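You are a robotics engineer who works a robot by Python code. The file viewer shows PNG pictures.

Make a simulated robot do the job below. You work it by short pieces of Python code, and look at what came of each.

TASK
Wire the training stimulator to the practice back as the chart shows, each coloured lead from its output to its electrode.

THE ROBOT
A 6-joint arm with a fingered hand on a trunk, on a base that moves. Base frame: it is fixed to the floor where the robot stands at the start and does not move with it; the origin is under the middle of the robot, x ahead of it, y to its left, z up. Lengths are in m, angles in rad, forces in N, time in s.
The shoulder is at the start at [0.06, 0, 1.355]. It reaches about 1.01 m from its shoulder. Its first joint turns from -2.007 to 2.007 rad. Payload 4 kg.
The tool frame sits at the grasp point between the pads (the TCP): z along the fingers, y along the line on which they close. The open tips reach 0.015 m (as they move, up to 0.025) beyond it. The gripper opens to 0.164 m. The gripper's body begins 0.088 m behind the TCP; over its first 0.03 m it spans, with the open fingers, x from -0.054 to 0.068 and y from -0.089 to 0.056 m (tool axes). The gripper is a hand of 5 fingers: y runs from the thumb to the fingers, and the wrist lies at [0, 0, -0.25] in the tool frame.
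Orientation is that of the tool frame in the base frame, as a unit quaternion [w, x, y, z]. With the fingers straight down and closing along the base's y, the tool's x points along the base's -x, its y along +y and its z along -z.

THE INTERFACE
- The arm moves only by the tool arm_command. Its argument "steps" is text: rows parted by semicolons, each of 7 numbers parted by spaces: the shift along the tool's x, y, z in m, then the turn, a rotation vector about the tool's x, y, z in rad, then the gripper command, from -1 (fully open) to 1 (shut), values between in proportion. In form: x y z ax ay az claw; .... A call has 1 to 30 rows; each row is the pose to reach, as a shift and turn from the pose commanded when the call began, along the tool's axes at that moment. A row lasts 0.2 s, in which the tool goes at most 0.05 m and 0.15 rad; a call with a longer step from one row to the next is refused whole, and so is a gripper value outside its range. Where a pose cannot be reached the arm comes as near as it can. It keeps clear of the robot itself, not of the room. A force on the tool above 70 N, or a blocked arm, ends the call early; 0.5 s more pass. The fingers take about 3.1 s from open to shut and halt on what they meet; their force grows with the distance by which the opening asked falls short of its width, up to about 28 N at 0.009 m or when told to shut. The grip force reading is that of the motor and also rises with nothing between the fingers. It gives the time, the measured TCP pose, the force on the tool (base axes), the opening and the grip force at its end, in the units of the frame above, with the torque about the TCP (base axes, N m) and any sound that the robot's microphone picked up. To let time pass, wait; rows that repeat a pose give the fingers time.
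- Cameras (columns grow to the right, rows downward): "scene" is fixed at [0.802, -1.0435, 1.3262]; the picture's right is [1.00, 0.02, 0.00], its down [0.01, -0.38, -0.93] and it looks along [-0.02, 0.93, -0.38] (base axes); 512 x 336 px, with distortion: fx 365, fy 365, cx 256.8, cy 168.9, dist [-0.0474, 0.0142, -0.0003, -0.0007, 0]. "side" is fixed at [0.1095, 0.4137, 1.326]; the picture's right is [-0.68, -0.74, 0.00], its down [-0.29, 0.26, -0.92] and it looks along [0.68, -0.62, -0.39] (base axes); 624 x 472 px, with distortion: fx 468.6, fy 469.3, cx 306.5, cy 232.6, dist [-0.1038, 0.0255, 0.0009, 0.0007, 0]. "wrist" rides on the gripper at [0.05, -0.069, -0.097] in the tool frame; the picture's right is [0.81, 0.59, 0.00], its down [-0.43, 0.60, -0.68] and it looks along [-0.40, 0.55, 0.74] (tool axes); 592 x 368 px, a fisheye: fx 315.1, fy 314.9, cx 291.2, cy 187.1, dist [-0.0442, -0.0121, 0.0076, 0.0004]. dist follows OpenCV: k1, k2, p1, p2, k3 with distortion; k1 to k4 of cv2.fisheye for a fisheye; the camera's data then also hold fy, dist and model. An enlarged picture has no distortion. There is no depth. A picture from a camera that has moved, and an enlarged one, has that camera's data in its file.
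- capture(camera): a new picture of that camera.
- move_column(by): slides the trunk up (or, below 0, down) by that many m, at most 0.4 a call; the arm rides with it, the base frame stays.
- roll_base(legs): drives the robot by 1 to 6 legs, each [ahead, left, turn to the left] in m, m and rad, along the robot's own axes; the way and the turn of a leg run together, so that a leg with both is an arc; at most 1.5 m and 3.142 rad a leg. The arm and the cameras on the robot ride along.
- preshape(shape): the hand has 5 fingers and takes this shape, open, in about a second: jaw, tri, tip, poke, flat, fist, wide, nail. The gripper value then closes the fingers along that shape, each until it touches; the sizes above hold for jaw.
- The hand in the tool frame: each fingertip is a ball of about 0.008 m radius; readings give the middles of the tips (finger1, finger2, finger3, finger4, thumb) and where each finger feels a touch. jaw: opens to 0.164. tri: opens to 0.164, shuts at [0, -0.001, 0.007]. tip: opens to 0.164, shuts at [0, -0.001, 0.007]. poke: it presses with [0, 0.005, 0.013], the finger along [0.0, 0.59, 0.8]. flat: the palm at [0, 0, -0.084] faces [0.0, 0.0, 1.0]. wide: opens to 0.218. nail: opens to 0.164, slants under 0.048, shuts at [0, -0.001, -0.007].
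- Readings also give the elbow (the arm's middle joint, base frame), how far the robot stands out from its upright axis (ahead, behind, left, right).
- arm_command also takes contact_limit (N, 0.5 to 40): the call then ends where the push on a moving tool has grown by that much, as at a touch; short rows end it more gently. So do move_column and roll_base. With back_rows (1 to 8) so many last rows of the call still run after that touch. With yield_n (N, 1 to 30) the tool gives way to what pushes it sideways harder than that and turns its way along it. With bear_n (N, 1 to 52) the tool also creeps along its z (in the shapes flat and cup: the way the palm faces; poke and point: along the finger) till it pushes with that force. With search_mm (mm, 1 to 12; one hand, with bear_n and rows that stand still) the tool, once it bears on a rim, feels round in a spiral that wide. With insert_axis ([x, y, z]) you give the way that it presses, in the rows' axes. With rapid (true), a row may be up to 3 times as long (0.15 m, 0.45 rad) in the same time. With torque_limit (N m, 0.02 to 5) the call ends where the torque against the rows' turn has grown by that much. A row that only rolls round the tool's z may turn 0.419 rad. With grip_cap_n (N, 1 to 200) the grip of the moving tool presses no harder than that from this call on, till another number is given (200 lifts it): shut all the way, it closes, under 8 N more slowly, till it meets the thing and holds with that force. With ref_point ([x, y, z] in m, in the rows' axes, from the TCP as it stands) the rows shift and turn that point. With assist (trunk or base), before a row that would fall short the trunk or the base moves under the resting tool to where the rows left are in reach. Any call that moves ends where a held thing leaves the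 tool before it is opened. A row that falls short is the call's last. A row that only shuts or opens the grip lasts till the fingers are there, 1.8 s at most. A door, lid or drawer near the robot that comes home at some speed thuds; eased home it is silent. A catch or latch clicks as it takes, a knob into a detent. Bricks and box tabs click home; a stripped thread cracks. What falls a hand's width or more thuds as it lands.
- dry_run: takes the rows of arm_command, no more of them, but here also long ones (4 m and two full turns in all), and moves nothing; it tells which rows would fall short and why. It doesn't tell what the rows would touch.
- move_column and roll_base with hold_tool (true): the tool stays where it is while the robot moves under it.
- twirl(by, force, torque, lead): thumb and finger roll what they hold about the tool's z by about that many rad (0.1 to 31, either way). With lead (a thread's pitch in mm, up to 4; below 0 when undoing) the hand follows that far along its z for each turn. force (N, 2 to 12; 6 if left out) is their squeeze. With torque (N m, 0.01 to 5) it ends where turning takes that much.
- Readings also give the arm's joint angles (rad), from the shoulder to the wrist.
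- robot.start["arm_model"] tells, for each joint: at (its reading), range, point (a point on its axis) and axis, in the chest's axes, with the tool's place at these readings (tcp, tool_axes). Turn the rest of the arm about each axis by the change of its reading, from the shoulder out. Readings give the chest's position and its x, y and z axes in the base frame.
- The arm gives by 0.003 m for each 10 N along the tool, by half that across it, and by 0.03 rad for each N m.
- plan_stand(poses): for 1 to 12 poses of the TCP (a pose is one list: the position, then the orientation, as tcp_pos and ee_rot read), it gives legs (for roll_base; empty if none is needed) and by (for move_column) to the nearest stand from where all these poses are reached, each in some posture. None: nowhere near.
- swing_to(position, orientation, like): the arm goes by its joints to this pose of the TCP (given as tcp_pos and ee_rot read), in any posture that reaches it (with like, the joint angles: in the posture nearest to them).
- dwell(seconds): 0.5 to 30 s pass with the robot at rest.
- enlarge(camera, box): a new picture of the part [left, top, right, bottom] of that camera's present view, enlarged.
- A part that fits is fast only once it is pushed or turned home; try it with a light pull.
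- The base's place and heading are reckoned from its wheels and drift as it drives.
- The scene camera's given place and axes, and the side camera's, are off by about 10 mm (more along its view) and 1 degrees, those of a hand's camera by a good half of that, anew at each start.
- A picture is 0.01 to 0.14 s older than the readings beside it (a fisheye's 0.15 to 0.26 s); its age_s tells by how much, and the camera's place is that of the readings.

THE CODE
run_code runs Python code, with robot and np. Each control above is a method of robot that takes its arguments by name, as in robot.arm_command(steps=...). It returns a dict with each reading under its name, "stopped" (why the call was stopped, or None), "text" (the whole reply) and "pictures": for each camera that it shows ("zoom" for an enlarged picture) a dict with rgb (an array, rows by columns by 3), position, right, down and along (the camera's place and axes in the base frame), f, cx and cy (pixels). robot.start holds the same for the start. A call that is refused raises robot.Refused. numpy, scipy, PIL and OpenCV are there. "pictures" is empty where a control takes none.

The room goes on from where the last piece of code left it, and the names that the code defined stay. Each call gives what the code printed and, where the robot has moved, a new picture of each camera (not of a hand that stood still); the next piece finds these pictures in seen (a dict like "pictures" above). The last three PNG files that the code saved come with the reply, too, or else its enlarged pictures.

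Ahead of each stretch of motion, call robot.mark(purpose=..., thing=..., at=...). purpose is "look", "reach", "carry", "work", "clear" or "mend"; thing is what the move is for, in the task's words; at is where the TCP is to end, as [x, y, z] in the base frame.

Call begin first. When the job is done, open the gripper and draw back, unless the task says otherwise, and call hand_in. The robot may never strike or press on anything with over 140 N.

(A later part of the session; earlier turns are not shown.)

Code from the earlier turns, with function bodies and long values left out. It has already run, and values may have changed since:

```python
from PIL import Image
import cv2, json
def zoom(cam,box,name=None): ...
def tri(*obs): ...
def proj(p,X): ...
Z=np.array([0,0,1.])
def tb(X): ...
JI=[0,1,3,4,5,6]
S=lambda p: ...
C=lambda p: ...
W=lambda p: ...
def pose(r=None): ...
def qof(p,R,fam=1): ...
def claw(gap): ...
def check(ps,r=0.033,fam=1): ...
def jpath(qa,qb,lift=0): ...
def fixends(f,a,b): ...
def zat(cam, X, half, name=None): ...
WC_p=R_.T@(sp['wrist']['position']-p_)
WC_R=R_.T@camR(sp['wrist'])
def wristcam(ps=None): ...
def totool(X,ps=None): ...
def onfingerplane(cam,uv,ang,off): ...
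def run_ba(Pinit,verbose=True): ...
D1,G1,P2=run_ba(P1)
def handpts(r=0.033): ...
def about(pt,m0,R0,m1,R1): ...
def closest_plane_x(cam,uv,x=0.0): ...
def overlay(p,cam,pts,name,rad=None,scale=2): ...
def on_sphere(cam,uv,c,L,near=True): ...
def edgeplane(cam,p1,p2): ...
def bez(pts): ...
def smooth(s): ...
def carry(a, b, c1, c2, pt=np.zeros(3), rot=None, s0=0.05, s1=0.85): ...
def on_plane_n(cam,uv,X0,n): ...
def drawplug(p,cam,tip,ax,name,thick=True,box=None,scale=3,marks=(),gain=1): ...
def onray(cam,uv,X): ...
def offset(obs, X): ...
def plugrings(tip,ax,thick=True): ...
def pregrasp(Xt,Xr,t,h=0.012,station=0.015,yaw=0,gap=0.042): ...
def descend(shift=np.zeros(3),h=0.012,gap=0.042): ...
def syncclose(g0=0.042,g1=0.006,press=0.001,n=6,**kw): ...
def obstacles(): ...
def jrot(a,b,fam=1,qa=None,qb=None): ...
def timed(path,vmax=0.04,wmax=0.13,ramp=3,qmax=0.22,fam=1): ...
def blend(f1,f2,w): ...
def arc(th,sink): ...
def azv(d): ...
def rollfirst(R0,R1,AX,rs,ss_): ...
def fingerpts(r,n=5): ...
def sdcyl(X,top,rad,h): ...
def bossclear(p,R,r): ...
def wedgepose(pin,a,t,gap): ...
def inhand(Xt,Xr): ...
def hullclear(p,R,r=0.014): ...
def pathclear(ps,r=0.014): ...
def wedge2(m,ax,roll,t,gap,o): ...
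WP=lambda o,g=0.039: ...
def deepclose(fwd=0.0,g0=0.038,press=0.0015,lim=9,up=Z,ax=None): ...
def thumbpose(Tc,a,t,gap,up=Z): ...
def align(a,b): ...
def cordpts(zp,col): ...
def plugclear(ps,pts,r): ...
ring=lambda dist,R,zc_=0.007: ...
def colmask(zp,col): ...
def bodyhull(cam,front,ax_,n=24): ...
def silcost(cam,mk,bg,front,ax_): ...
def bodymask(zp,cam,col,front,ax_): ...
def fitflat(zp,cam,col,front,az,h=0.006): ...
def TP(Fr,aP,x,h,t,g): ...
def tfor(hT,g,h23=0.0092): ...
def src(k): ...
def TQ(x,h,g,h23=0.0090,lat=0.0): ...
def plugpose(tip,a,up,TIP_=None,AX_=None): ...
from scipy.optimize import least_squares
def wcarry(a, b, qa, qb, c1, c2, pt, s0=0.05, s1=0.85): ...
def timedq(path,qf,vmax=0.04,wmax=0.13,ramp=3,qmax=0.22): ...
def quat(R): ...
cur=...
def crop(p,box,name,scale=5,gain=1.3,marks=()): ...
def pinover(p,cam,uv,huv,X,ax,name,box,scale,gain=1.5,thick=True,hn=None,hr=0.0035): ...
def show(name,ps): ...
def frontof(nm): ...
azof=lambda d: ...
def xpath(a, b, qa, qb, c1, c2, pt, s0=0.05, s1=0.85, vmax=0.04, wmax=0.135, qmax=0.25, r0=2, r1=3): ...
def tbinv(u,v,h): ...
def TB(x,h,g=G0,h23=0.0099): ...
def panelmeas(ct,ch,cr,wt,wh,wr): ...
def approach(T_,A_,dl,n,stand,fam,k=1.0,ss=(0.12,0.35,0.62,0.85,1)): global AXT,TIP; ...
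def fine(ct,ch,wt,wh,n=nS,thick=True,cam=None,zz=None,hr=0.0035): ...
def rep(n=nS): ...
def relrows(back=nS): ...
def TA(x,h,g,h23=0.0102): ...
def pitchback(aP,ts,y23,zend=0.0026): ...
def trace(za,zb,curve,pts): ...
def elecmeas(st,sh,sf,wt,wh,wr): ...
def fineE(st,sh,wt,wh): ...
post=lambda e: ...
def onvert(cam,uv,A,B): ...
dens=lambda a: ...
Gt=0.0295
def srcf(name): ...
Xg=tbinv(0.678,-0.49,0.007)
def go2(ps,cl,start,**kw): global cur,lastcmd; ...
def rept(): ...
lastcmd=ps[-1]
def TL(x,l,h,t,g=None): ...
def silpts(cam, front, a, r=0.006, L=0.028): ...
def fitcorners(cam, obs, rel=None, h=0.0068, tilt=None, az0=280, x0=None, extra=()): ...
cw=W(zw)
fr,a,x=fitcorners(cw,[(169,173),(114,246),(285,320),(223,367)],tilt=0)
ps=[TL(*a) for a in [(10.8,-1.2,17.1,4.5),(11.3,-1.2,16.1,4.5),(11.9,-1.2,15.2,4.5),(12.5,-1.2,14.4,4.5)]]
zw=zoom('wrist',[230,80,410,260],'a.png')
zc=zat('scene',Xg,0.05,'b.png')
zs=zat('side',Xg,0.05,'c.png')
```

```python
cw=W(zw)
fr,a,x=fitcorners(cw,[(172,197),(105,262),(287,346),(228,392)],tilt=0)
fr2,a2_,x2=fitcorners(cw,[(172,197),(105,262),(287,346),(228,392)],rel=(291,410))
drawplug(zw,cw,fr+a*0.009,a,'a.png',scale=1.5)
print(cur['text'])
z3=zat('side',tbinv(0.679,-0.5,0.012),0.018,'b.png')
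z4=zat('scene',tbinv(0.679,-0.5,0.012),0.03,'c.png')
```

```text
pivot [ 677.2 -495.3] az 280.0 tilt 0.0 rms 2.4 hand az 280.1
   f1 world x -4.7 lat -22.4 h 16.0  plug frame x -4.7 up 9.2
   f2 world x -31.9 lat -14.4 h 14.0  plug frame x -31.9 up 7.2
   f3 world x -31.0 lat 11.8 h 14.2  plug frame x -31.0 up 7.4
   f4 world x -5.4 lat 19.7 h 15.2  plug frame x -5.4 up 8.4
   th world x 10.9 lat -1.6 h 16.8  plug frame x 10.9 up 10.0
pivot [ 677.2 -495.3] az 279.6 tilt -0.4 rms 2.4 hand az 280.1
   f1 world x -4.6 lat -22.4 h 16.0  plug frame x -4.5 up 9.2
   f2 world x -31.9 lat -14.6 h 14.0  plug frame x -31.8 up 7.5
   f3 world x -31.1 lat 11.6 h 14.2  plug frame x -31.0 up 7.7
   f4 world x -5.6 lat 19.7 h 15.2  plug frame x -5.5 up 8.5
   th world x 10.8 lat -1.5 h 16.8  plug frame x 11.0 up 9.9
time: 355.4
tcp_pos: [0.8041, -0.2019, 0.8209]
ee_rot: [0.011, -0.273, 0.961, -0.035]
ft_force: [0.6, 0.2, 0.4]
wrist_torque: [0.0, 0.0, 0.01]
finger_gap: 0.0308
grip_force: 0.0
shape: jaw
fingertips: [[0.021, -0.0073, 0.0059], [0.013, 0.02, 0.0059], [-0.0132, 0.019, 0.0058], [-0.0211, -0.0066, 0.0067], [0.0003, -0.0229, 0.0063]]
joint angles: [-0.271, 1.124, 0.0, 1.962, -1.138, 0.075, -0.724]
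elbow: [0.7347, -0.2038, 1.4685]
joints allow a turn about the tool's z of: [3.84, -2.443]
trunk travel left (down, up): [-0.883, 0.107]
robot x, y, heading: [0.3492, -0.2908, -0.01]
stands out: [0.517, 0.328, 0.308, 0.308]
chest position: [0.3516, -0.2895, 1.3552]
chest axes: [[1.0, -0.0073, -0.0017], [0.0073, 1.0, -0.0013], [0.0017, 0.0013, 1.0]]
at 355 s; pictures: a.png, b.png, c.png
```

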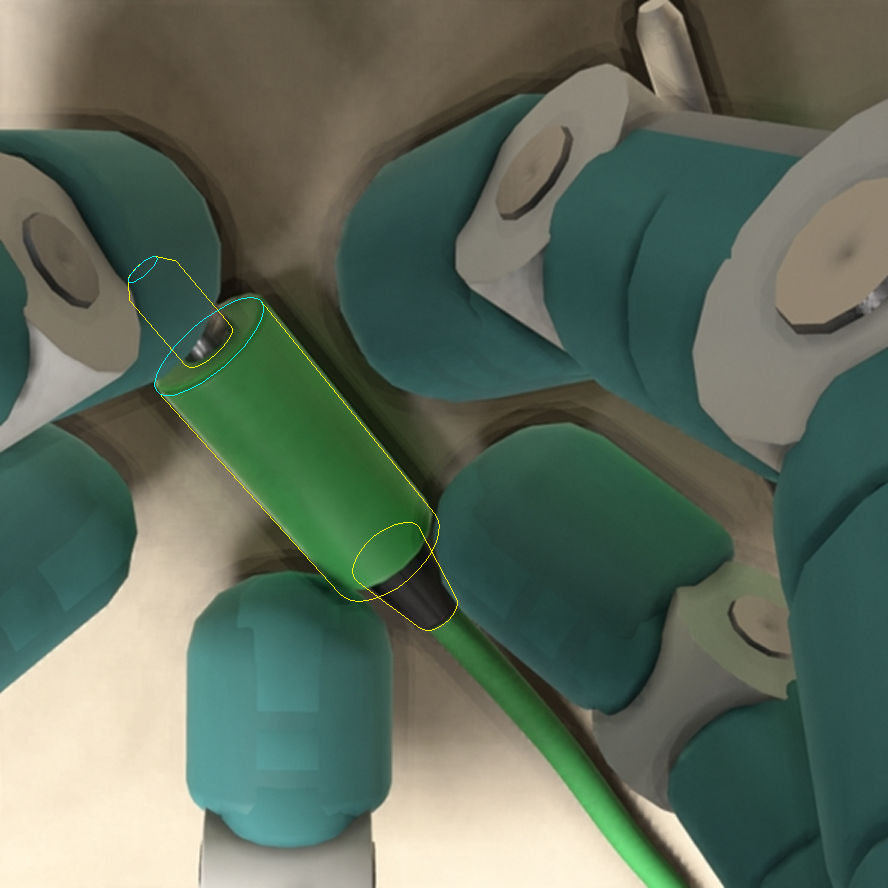

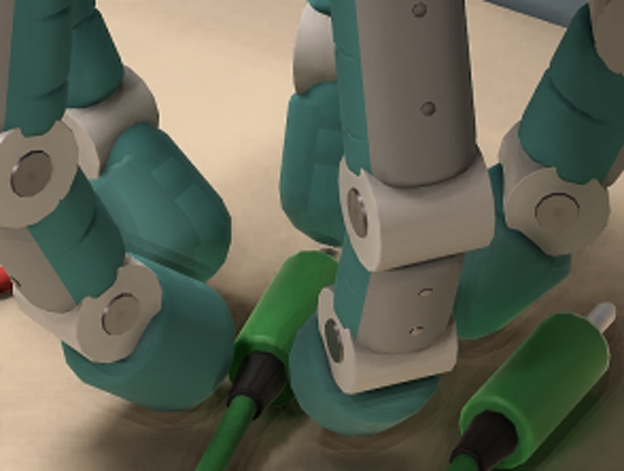

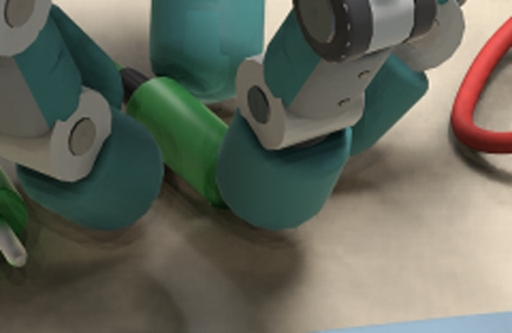

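```python
for k in ['wristcam','totool','wcorr','inhand']: print(srcf(k)); print()
p_,R_=pose()
print('cam in tool by cur',R_.T@(np.array(zw['position'])-p_), R_.T@np.array(zw['along']))
print('seen',R_.T@(np.array(seen['wrist']['position'])-p_), R_.T@np.array(seen['wrist']['along']))
rr=robot.enlarge(camera='wrist',box=[230,80,410,260]); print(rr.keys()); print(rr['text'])
print('again',R_.T@(np.array(rr['pictures']['zoom']['position'])-p_))
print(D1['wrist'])
```

```text
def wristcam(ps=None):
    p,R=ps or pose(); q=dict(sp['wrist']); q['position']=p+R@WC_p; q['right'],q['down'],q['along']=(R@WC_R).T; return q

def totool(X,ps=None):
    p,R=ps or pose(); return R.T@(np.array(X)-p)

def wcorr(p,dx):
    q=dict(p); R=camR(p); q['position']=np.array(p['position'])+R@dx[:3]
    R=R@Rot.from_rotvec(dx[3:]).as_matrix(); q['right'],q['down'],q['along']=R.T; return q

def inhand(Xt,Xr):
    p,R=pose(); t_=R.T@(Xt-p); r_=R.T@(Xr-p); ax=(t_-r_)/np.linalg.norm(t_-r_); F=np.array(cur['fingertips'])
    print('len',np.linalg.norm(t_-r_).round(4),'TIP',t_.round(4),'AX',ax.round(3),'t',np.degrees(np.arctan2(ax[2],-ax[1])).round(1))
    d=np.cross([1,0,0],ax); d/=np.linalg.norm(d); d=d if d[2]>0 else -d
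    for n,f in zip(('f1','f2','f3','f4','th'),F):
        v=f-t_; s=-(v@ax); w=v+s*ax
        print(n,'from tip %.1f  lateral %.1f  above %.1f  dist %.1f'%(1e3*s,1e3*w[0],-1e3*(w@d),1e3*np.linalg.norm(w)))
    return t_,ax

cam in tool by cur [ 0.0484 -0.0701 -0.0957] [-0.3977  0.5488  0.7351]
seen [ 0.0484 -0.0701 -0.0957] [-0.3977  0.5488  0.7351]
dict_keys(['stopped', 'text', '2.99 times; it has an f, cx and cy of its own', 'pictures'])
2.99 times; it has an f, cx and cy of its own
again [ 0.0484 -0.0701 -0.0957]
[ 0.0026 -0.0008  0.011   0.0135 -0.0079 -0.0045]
at 355 s; pictures: 732_zoom.png
```

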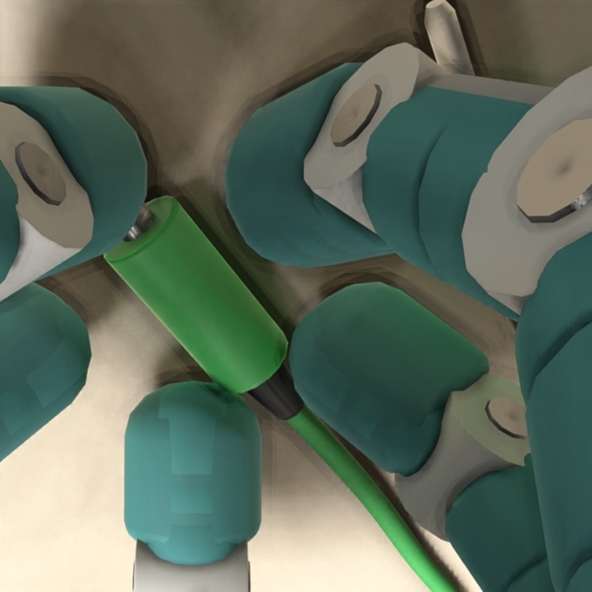

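```python
print(WC_p,WC_R.T)
def Wt(z,ps=None):
    p,R=ps or pose(); q=dict(z); q['position']=p+R@WC_p; q['right'],q['down'],q['along']=(R@WC_R).T; return W(q)
def drawtips(name,cam,scale,ps=None):
    p,R=ps or pose(); im=np.array(Image.open(name))
    for x in p+np.array(cur['fingertips'])@R.T:
        uv=(proj(cam,x)[0]+.5)*scale; r_=0.008*cam['f']/((x-cam['position'])@cam['along'])*scale
        cv2.circle(im,(int(uv[0]),int(uv[1])),int(r_),(255,0,255),1)
    Image.fromarray(im).save(name)
def relfit(z,obs,ps,rel=None,h=0.0068,tilt=None,az0=None,quiet=False):
    cam=Wt(z,ps); p_,R_=ps; az0=azof(-R_[:,1]) if az0 is None else az0
    def model(x):
        th=np.radians(x[3]) if tilt is None else np.radians(tilt)
        a0=azv(x[2]); a=a0*np.cos(th)-Z*np.sin(th); up=a0*np.sin(th)+Z*np.cos(th)
        return tbinv(x[0]*1e-3,x[1]*1e-3,h-0.006)+up*0.006,a
    def res(x):
        fr,a=model(x); uv=silpts(cam,fr,a,L=0.027); out=[]
        for k,o in enumerate(obs):
            if o is not None: out+=list(uv[k]-o)
        if rel is not None: out+=list(proj(cam,fr-a*0.038)[0]-rel)
        out.append(0.01*x[3]); return np.array(out)
    b=tb(p_)*1e3
    s=least_squares(res,[b[0],b[1],az0,0.0]); fr,a=model(s.x)
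    a0=azv(s.x[2]); la=np.cross(Z,a0); piv=tbinv(s.x[0]*1e-3,s.x[1]*1e-3,h-0.006); up=np.cross(a,la)
    print('pivot',s.x[:2].round(1),'az %.1f tilt %.1f rms %.1f'%(s.x[2],s.x[3] if tilt is None else tilt,np.sqrt(np.mean(s.fun**2))),'hand az %.1f'%azof(-R_[:,1]))
    for n,x in zip('f1 f2 f3 f4 th'.split(),p_+np.array(cur['fingertips'])@R_.T):
        if quiet and n!='th': continue
        print('  ',n,'world x %.1f lat %.1f h %.1f'%((x-piv)@a0*1e3,(x-piv)@la*1e3,tb(x)[2]*1e3),' plug frame x %.1f up %.1f'%((x-fr)@a*1e3,(x-fr)@up*1e3))
    return fr,a,cam
print('A'); relfit(zw,[(176,170),None,(289,316),(226,361)],TL(11,0.2,19.3,4.5),tilt=0,quiet=True)
print('B'); relfit(zw,[(169,173),None,(285,320),(223,367)],TL(10.8,-1.2,18.0,4.5),tilt=0,quiet=True)
print('loaded'); relfit(zw,[(133,121),None,(253,283),(184,331)],TL(0.8,0,19.4,9),tilt=0,quiet=True)
print('slid'); relfit(zw,[(144,159),None,(264,318),(200,363)],TL(6,-1.9,17.8,9),tilt=0,quiet=True)
print('C'); psC=TL(12.5,-1.2,15.2,4.5)
fr,a,cam=relfit(zw,[(172,197),(105,262),(287,346),(228,392)],psC,rel=(291,410),tilt=0)
drawplug(zw,cam,fr+a*0.009,a,'a.png',scale=1.5); drawtips('a.png',cam,1.5,psC)
```

```text
[ 0.0497 -0.0691 -0.0977] [[ 0.8085  0.5885  0.0005]
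 [-0.4326  0.595  -0.6774]
 [-0.3989  0.5475  0.7356]]
A
pivot [ 676.7 -494.7] az 279.9 tilt 0.0 rms 2.7 hand az 280.0
   th world x 10.8 lat 0.5 h 19.8  plug frame x 10.8 up 13.0
B
pivot [ 676.  -495.1] az 280.5 tilt 0.0 rms 3.0 hand az 280.0
   th world x 10.3 lat -0.2 h 18.5  plug frame x 10.3 up 11.7
loaded
pivot [ 676.9 -494.4] az 279.7 tilt 0.0 rms 2.4 hand az 280.0
   th world x 0.8 lat 0.1 h 19.9  plug frame x 0.8 up 13.1
slid
pivot [ 676.5 -494.9] az 280.7 tilt 0.0 rms 3.4 hand az 280.0
   th world x 5.6 lat -1.4 h 18.3  plug frame x 5.6 up 11.5
C
pivot [ 676.8 -494.6] az 279.9 tilt 0.0 rms 3.6 hand az 280.0
   f1 world x -3.2 lat -21.6 h 14.9  plug frame x -3.2 up 8.1
   f2 world x -30.4 lat -13.6 h 12.7  plug frame x -30.4 up 5.9
   f3 world x -29.5 lat 12.6 h 12.9  plug frame x -29.5 up 6.1
   f4 world x -3.9 lat 20.5 h 14.0  plug frame x -3.9 up 7.2
   th world x 12.4 lat -0.9 h 15.7  plug frame x 12.4 up 8.9
at 355 s; pictures: a.png
```

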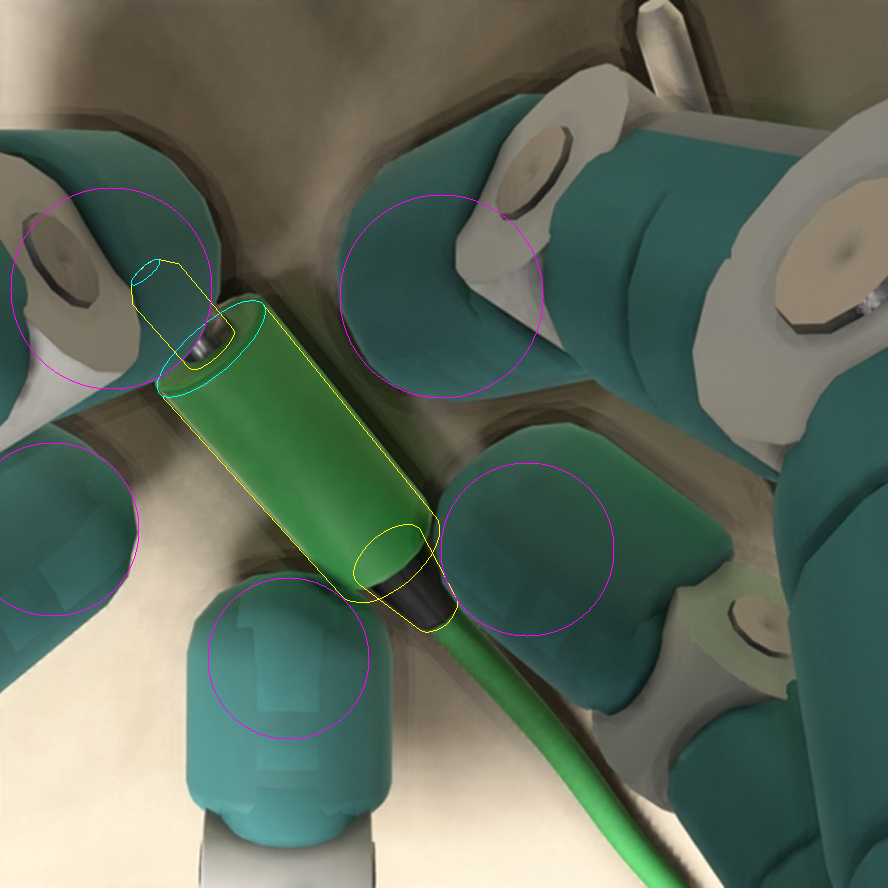

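```python
ps=[TL(*a) for a in [(11.9,-0.8,16.6,4.5),(10.4,-0.5,17.9,4.5),(10.0,-0.45,17.5,4.5),(10.0,-0.45,16.3,4.5),(10.0,-0.45,15.2,4.5),(10.3,-0.45,14.2,4.5)]]
go2(ps,claw(Gt),lastcmd,contact_limit=5); print(cur['fingertips'])
zw=zoom('wrist',[230,80,410,260],'a.png'); zc=zat('scene',Xg,0.05,'b.png'); zs=zat('side',Xg,0.05,'c.png')
```

```text
stop None F [ 0.3 -0.5  0.3] gap 0.0306 grip 0.0 ['touch: [-, -, -, -, [-0.0003, -0.0207, 0.0128]]']
[[0.021, -0.0073, 0.0059], [0.013, 0.02, 0.0059], [-0.0132, 0.019, 0.0058], [-0.0211, -0.0066, 0.0067], [0.0003, -0.0229, 0.0063]]
at 357 s; pictures: scene, wrist, side, a.png, b.png, c.png
```

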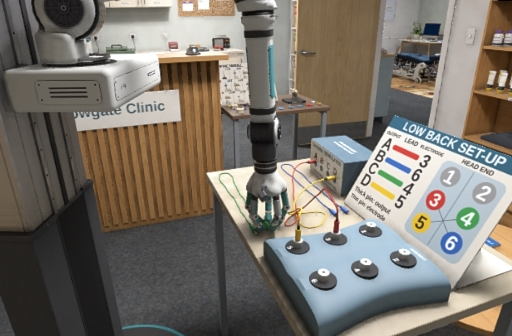

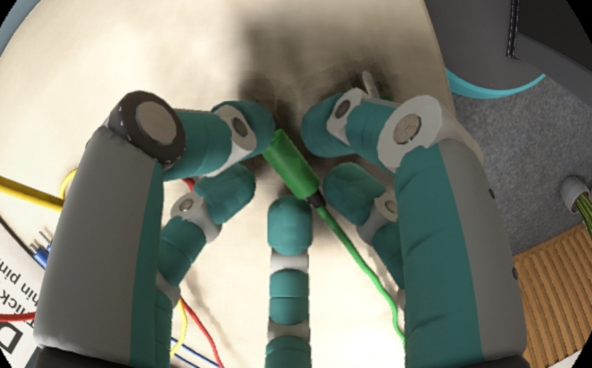

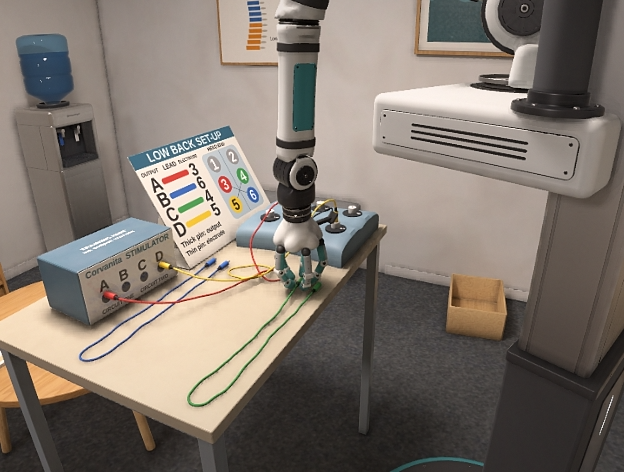

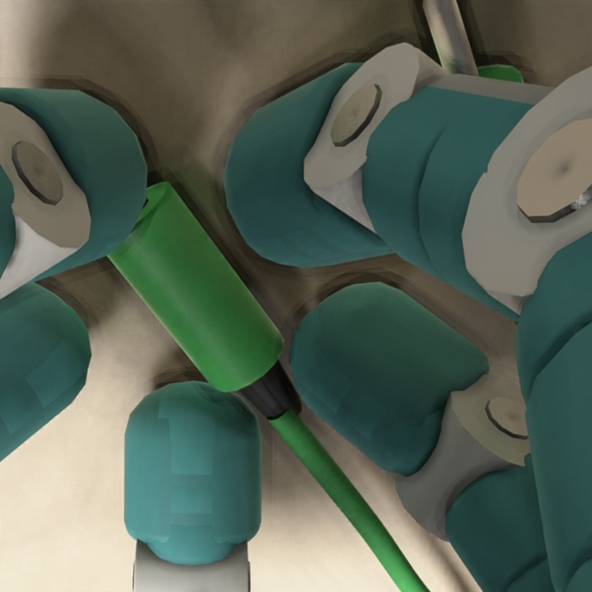

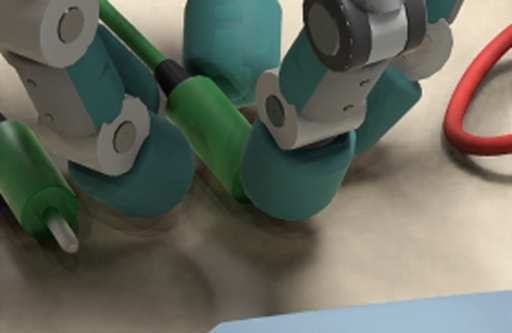

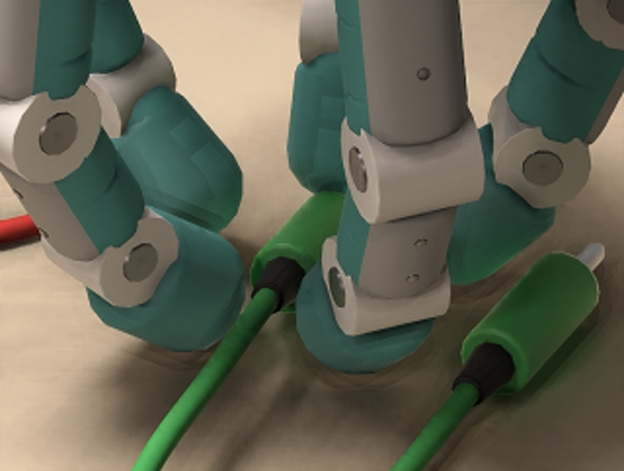

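```python
psC=TL(10.3,-0.45,14.5,4.5)
fr,a,cam=relfit(zw,[(167,183),None,(283,341),(214,388)],psC,rel=(281,411))
print(tb(tri((cam,(281,411)),(S(zs),(267,298)),(C(zc),(162,70)))[0]).round(4), tb(fr-a*0.038).round(4))
drawplug(zw,cam,fr+a*0.009,a,'a.png',scale=1.5); drawtips('a.png',cam,1.5,psC)
drawplug(zs,S(zs),fr+a*0.009,a,'c.png',scale=1.5)
```

```text
pivot [ 676.4 -495. ] az 278.5 tilt 4.4 rms 3.3 hand az 280.0
   f1 world x -5.2 lat -20.5 h 14.2  plug frame x -6.2 up 6.9
   f2 world x -32.6 lat -13.3 h 12.0  plug frame x -33.4 up 2.7
   f3 world x -32.3 lat 13.0 h 12.2  plug frame x -33.1 up 2.9
   f4 world x -6.9 lat 21.5 h 13.3  plug frame x -7.9 up 6.0
   th world x 9.8 lat 0.5 h 15.0  plug frame x 8.7 up 8.9
[ 0.6704 -0.4599  0.0125] [ 0.6708 -0.458   0.0097]
at 357 s; pictures: a.png, c.png
```

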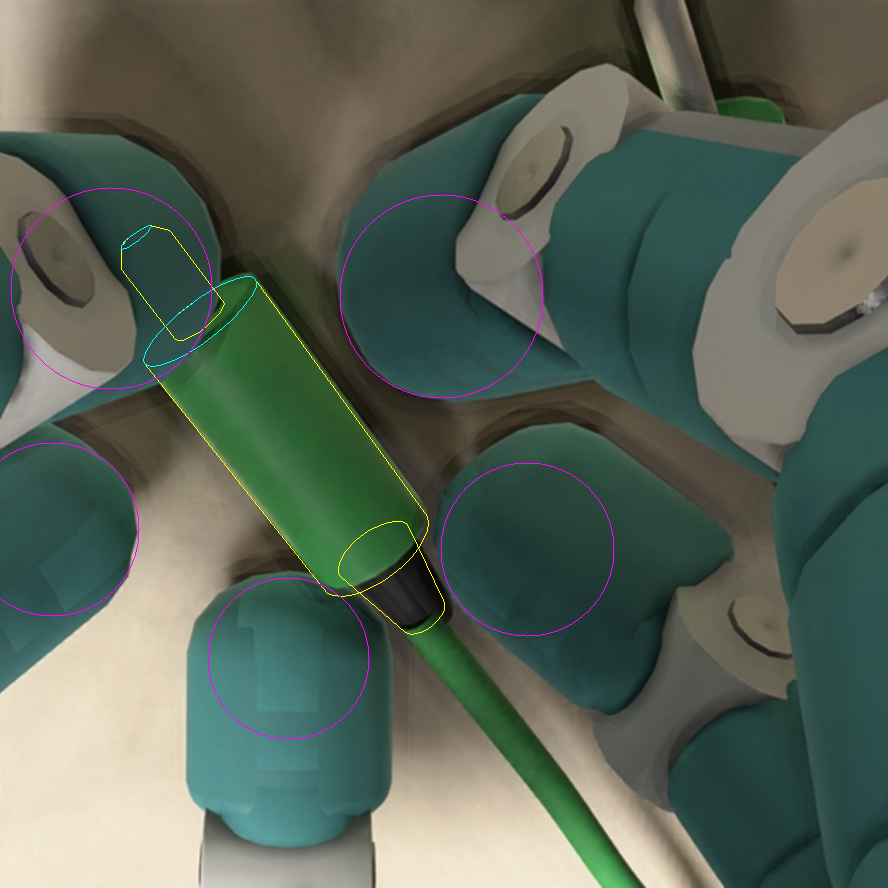

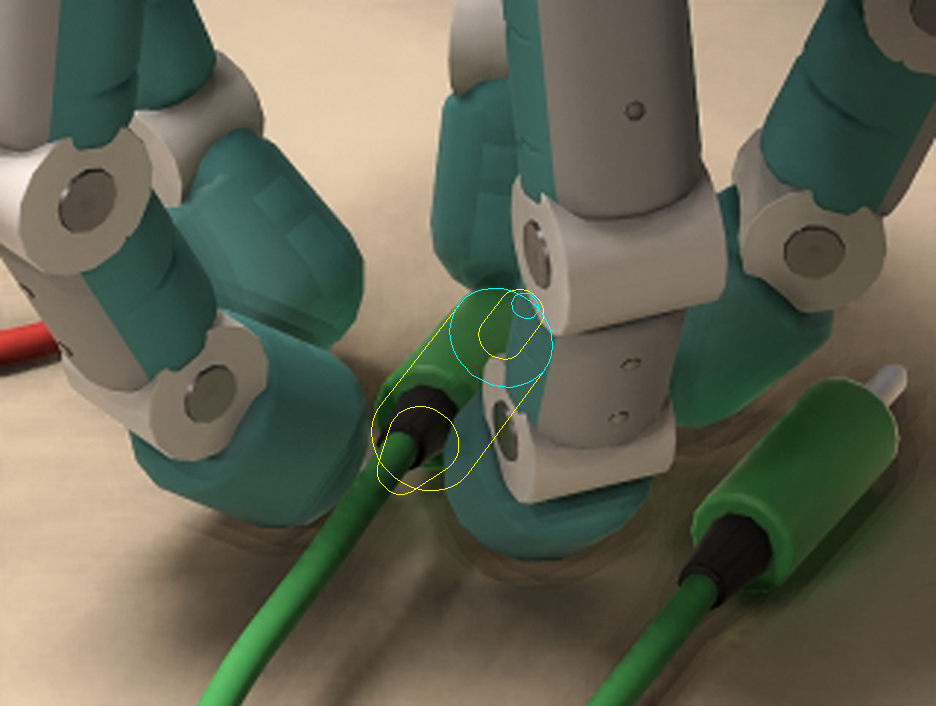

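```python
ps=[TL(*a) for a in [(10.9,-0.25,13.4,4.2),(11.5,-0.05,12.6,3.8)]]
go2(ps,claw(Gt),lastcmd,contact_limit=4); print(cur['fingertips'])
zw=zoom('wrist',[230,80,410,260],'a.png'); zc=zat('scene',Xg,0.05,'b.png'); zs=zat('side',Xg,0.05,'c.png')
```

```text
stop None F [ 0.4 -0.3  0. ] gap 0.03 grip 0.1 ['touch: [-, -, -, -, [-0.0006, -0.0204, 0.0131]]']
[[0.021, -0.0073, 0.0059], [0.013, 0.02, 0.0059], [-0.0132, 0.019, 0.0058], [-0.0211, -0.0066, 0.0067], [-0.0005, -0.022, 0.0062]]
at 358 s; pictures: scene, wrist, side, a.png, b.png, c.png
```

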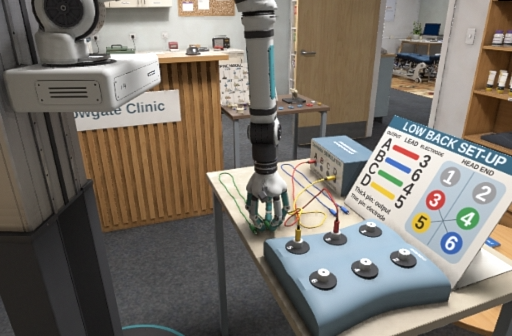

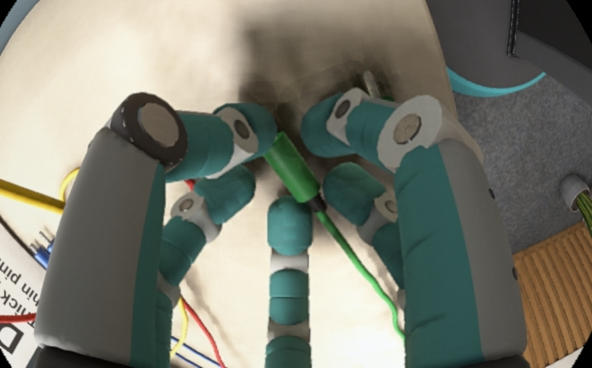

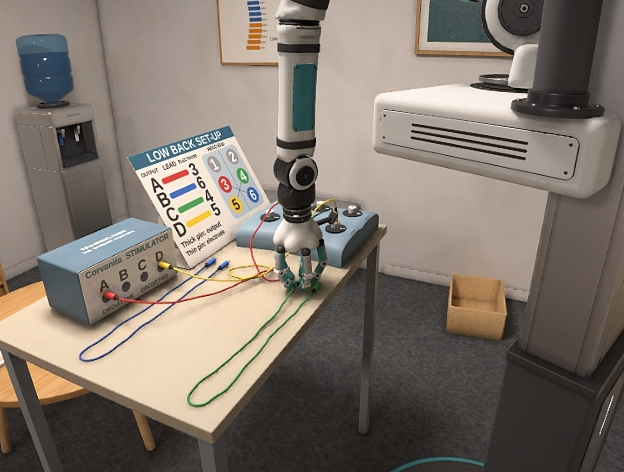

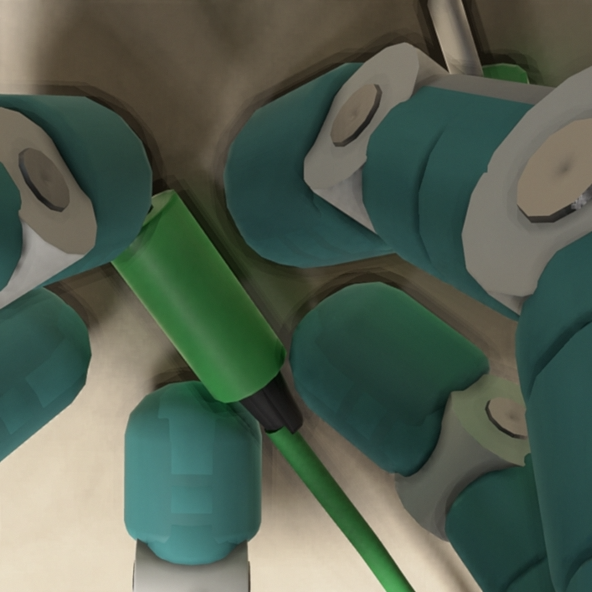

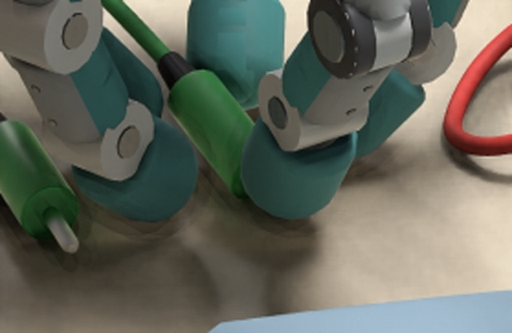

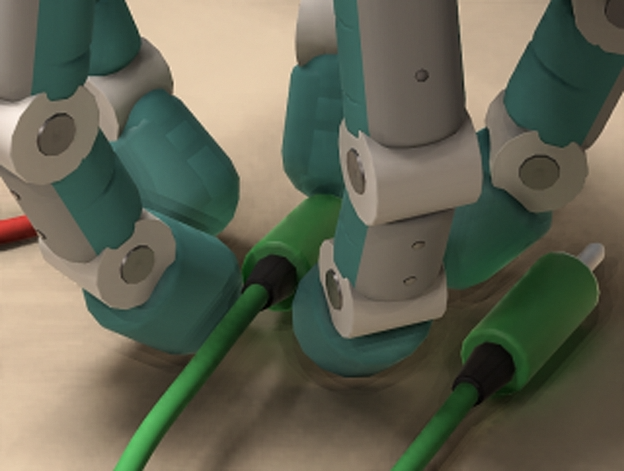

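```python
def relfit3(z,obs,ps,rel,extra,h=0.0068,quiet=False,wx=1.0):
    cam=Wt(z,ps); p_,R_=ps; az0=azof(-R_[:,1])
    def model(x):
        th=np.radians(x[3]); a0=azv(x[2]); a=a0*np.cos(th)-Z*np.sin(th); up=a0*np.sin(th)+Z*np.cos(th)
        return tbinv(x[0]*1e-3,x[1]*1e-3,h-0.006)+up*0.006,a
    def res(x):
        fr,a=model(x); uv=silpts(cam,fr,a,L=0.027); out=[]
        for k,o in enumerate(obs):
            if o is not None: out+=list(uv[k]-o)
        if rel is not None: out+=list(proj(cam,fr-a*0.038)[0]-rel)
        for c2,o,off in extra: out+=list(wx*(proj(c2,fr-a*0.038)[0]+off-o))
        return np.array(out)
    b=tb(p_)*1e3
    s=least_squares(res,[b[0],b[1],az0,5.0]); fr,a=model(s.x)
    a0=azv(s.x[2]); la=np.cross(Z,a0); piv=tbinv(s.x[0]*1e-3,s.x[1]*1e-3,h-0.006); up=np.cross(a,la)
    print('pivot',s.x[:2].round(1),'az %.1f tilt %.1f rms %.1f'%(s.x[2],s.x[3],np.sqrt(np.mean(s.fun**2))),'hand az %.1f'%azof(-R_[:,1]),s.fun.round(0))
    for n,x in zip('f1 f2 f3 f4 th'.split(),p_+np.array(cur['fingertips'])@R_.T):
        print('  ',n,'world x %.1f lat %.1f h %.1f'%((x-piv)@a0*1e3,(x-piv)@la*1e3,tb(x)[2]*1e3),' plug frame x %.1f up %.1f'%((x-fr)@a*1e3,(x-fr)@up*1e3))
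    return fr,a,cam
relflat=tbinv(0.6767,-0.4949,0.0068)-azv(280)*0.038
offS=np.array([263,334.5])-proj(S(zs),relflat)[0]; print(offS)
psC=TL(11.5,-0.05,13.0,3.8)
fr,a,cam=relfit3(zw,[(173,190),None,(285,350),(212,398)],psC,(283,424),[(S(zs),(258,292),offS)],wx=2)
drawplug(zw,cam,fr+a*0.009,a,'a.png',scale=1.5); drawtips('a.png',cam,1.5,psC)
drawplug(zs,S(zs),fr+a*0.009,a,'c.png',scale=1.5);drawtips('c.png',S(zs),1.5,psC)
drawplug(zc,C(zc),fr+a*0.009,a,'b.png',scale=2);drawtips('b.png',C(zc),2,psC)
```

```text
[-3.0312 -1.614 ]
pivot [ 676.1 -495.9] az 277.1 tilt 9.4 rms 3.7 hand az 280.0 [ 2. -2. -5. -0. -4.  0.  1.  8.  4.  3.]
   f1 world x -4.3 lat -19.9 h 12.9  plug frame x -6.2 up 5.2
   f2 world x -31.9 lat -13.2 h 11.1  plug frame x -33.2 up -1.1
   f3 world x -32.2 lat 13.0 h 11.2  plug frame x -33.5 up -1.0
   f4 world x -7.1 lat 22.2 h 12.0  plug frame x -8.8 up 3.9
   th world x 9.3 lat 2.4 h 13.5  plug frame x 7.1 up 8.1
at 358 s; pictures: a.png, c.png, b.png
```

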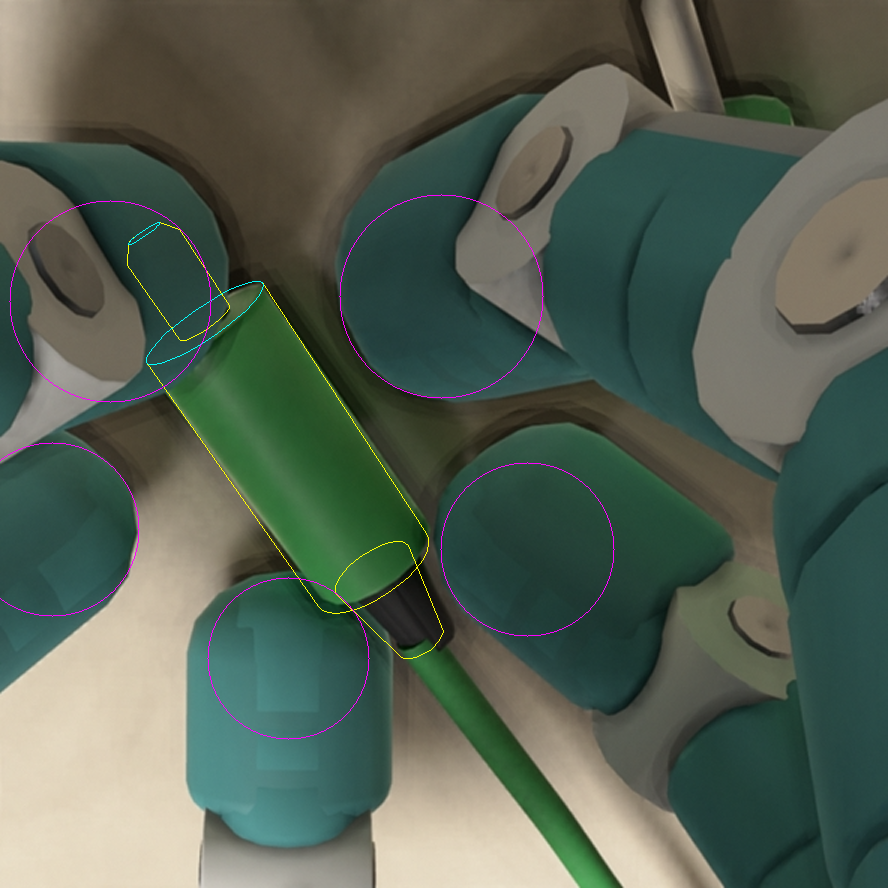

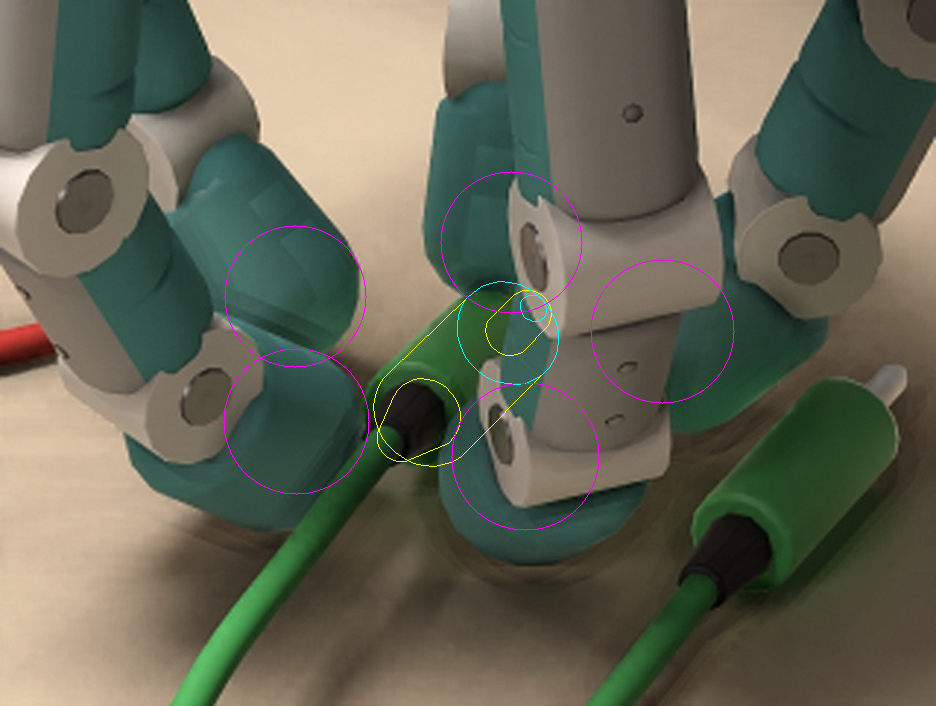

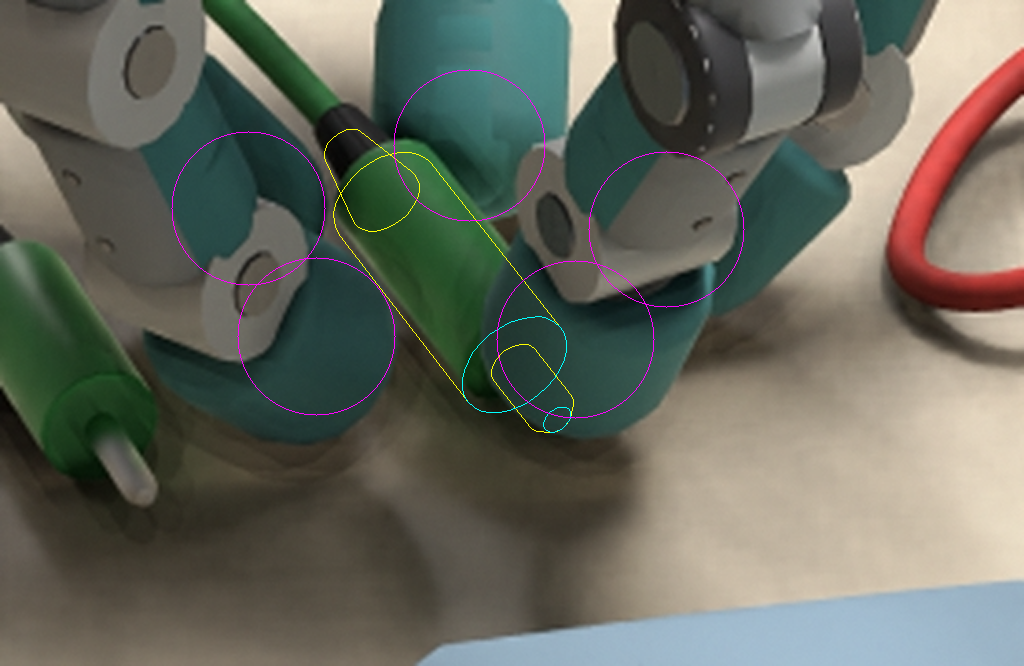

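```python
ps=[TL(*a) for a in [(11.8,-0.1,11.8,3.5),(12.1,-0.15,11.0,3.2)]]
for p,R in ps: print(qof(p,R,1)[JI].round(2))
go2(ps,claw(Gt),lastcmd,contact_limit=4); print(cur['fingertips']); rept()
zw=zoom('wrist',[230,80,410,260],'a.png'); zc=zat('scene',Xg,0.05,'b.png'); zs=zat('side',Xg,0.05,'c.png')
```

```text
[-0.26  1.14  1.94 -0.94  0.07 -0.92]
[-0.26  1.14  1.94 -0.88  0.07 -0.99]
stop None F [ 0.3 -1.   1.2] gap 0.029 grip 0.0 ['touch: [-, -, -, -, [-0.0001, -0.0196, 0.0107]]']
[[0.021, -0.0073, 0.0059], [0.013, 0.02, 0.0059], [-0.0132, 0.019, 0.0058], [-0.0211, -0.0066, 0.0067], [0.0001, -0.023, 0.0068]]
F along 1.0 lat -0.3 z 1.2
f1 x -4.7 lat -20.3 h 11.3 | f2 x -31.9 lat -12.3 h 9.7 | f3 x -31.0 lat 13.9 h 9.9 | f4 x -5.4 lat 21.8 h 10.5 | th x 11.0 lat 0.7 h 11.4 |
at 359 s; pictures: scene, wrist, side, a.png, b.png, c.png
```

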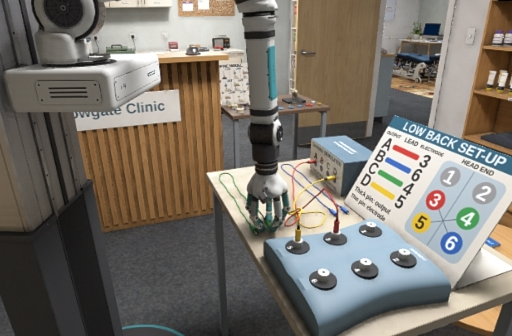

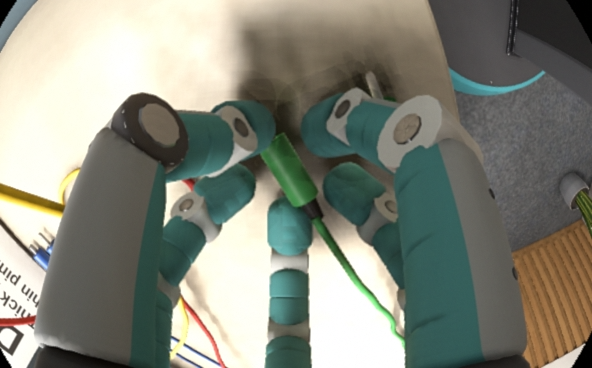

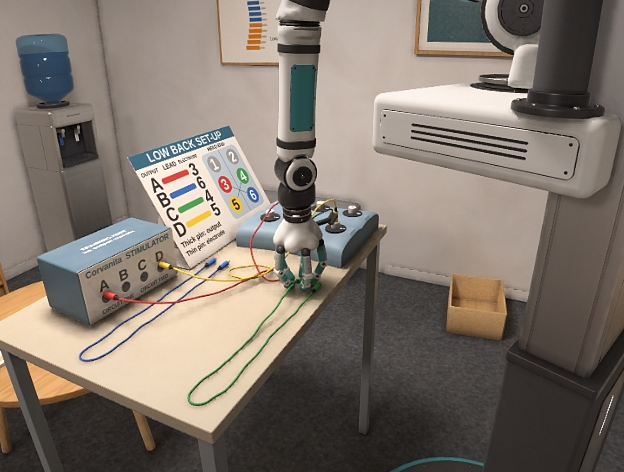

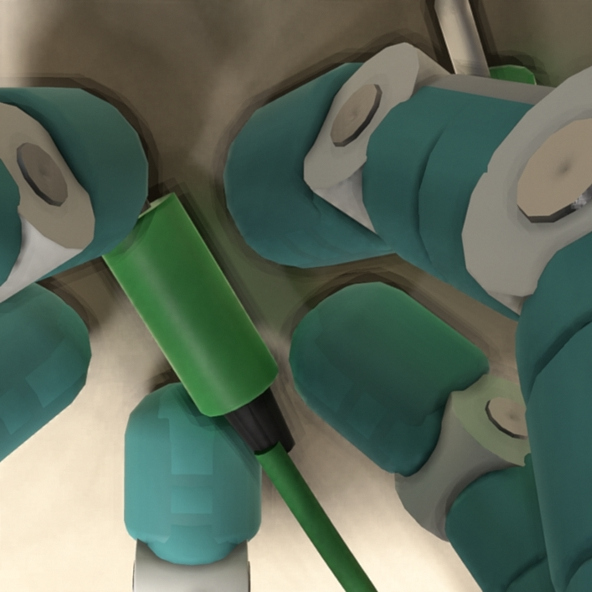

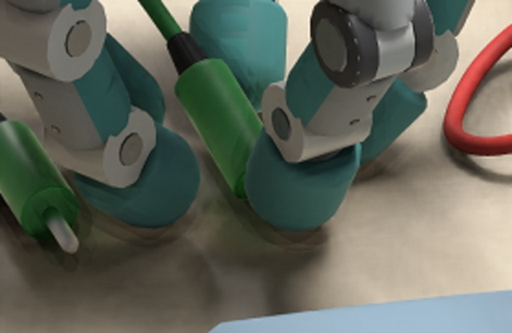

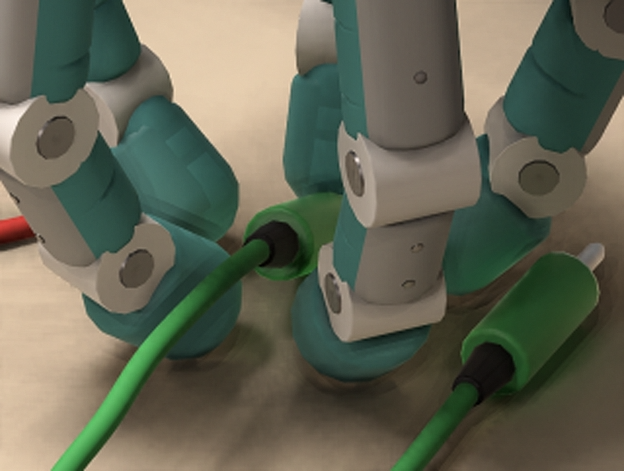

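```python
def relfit4(z,obs,ps,rel,extra,h=0.0068,wx=1.0,wz=2.0):
    p0_,R_=ps; az0=azof(-R_[:,1])
    def model(x):
        th=np.radians(x[3]); a0=azv(x[2]); a=a0*np.cos(th)-Z*np.sin(th); up=a0*np.sin(th)+Z*np.cos(th)
        return tbinv(x[0]*1e-3,x[1]*1e-3,h-0.006)+up*0.006,a
    def res(x):
        cam=Wt(z,(p0_+x[4:7]*1e-3,R_))
        fr,a=model(x); uv=silpts(cam,fr,a,L=0.027); out=[]
        for k,o in enumerate(obs):
            if o is not None: out+=list(uv[k]-o)
        if rel is not None: out+=list(proj(cam,fr-a*0.037)[0]-rel)
        for c2,o,off in extra: out+=list(wx*(proj(c2,fr-a*0.037)[0]+off-o))
        return np.r_[out,wz*x[4:7]]
    b=tb(p0_)*1e3
    s=least_squares(res,[b[0],b[1],az0,5.0,0,0,0]); fr,a=model(s.x); p_=p0_+s.x[4:7]*1e-3
    a0=azv(s.x[2]); la=np.cross(Z,a0); piv=tbinv(s.x[0]*1e-3,s.x[1]*1e-3,h-0.006); up=np.cross(a,la)
    print('pivot',s.x[:2].round(1),'az %.1f tilt %.1f rms %.1f'%(s.x[2],s.x[3],np.sqrt(np.mean(s.fun**2))),'hand az %.1f'%azof(-R_[:,1]),'hand off',s.x[4:7].round(1),s.fun.round(0))
    for n,x in zip('f1 f2 f3 f4 th'.split(),p_+np.array(cur['fingertips'])@R_.T):
        print('  ',n,'world x %.1f lat %.1f h %.1f'%((x-piv)@a0*1e3,(x-piv)@la*1e3,tb(x)[2]*1e3),' plug frame x %.1f up %.1f'%((x-fr)@a*1e3,(x-fr)@up*1e3))
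    return fr,a,Wt(z,(p_,R_)),(p_,R_)
relflat=tbinv(0.6767,-0.4949,0.0068)-azv(280)*0.037
offS=np.array([263,334.5])-proj(S(zs),relflat)[0]; offC=np.array([160,88])-proj(C(zc),relflat)[0]; print(offS,offC)
psC=TL(12.1,-0.15,11.5,3.2)
fr,a,cam,psT=relfit4(zw,[(175,193),None,(278,368),(201,411)],psC,(274,446),[(S(zs),(260,250),offS),(C(zc),(177,41),offC)],wx=1.5)
drawplug(zw,cam,fr+a*0.009,a,'a.png',scale=1.5); drawtips('a.png',cam,1.5,psT)
drawplug(zs,S(zs),fr+a*0.009,a,'c.png',scale=1.5);drawtips('c.png',S(zs),1.5,psT)
drawplug(zc,C(zc),fr+a*0.009,a,'b.png',scale=2);drawtips('b.png',C(zc),2,psT)
```

```text
[-4.786   1.3822] [-1.8755 -6.5105]
pivot [ 677.  -494.6] az 277.9 tilt 21.1 rms 1.8 hand az 280.0 hand off [0.4 0.3 2.2] [-0. -2. -1. -2. -0.  1.  1.  4.  0.  1.  0.  1.  1.  1.  4.]
   f1 world x -2.8 lat -20.4 h 13.8  plug frame x -7.3 up 5.1
   f2 world x -30.4 lat -13.4 h 12.3  plug frame x -32.5 up -6.3
   f3 world x -30.3 lat 12.8 h 12.4  plug frame x -32.5 up -6.1
   f4 world x -5.0 lat 21.6 h 12.9  plug frame x -9.1 up 3.5
   th world x 12.1 lat 1.1 h 13.8  plug frame x 6.6 up 10.5
at 359 s; pictures: a.png, c.png, b.png
```

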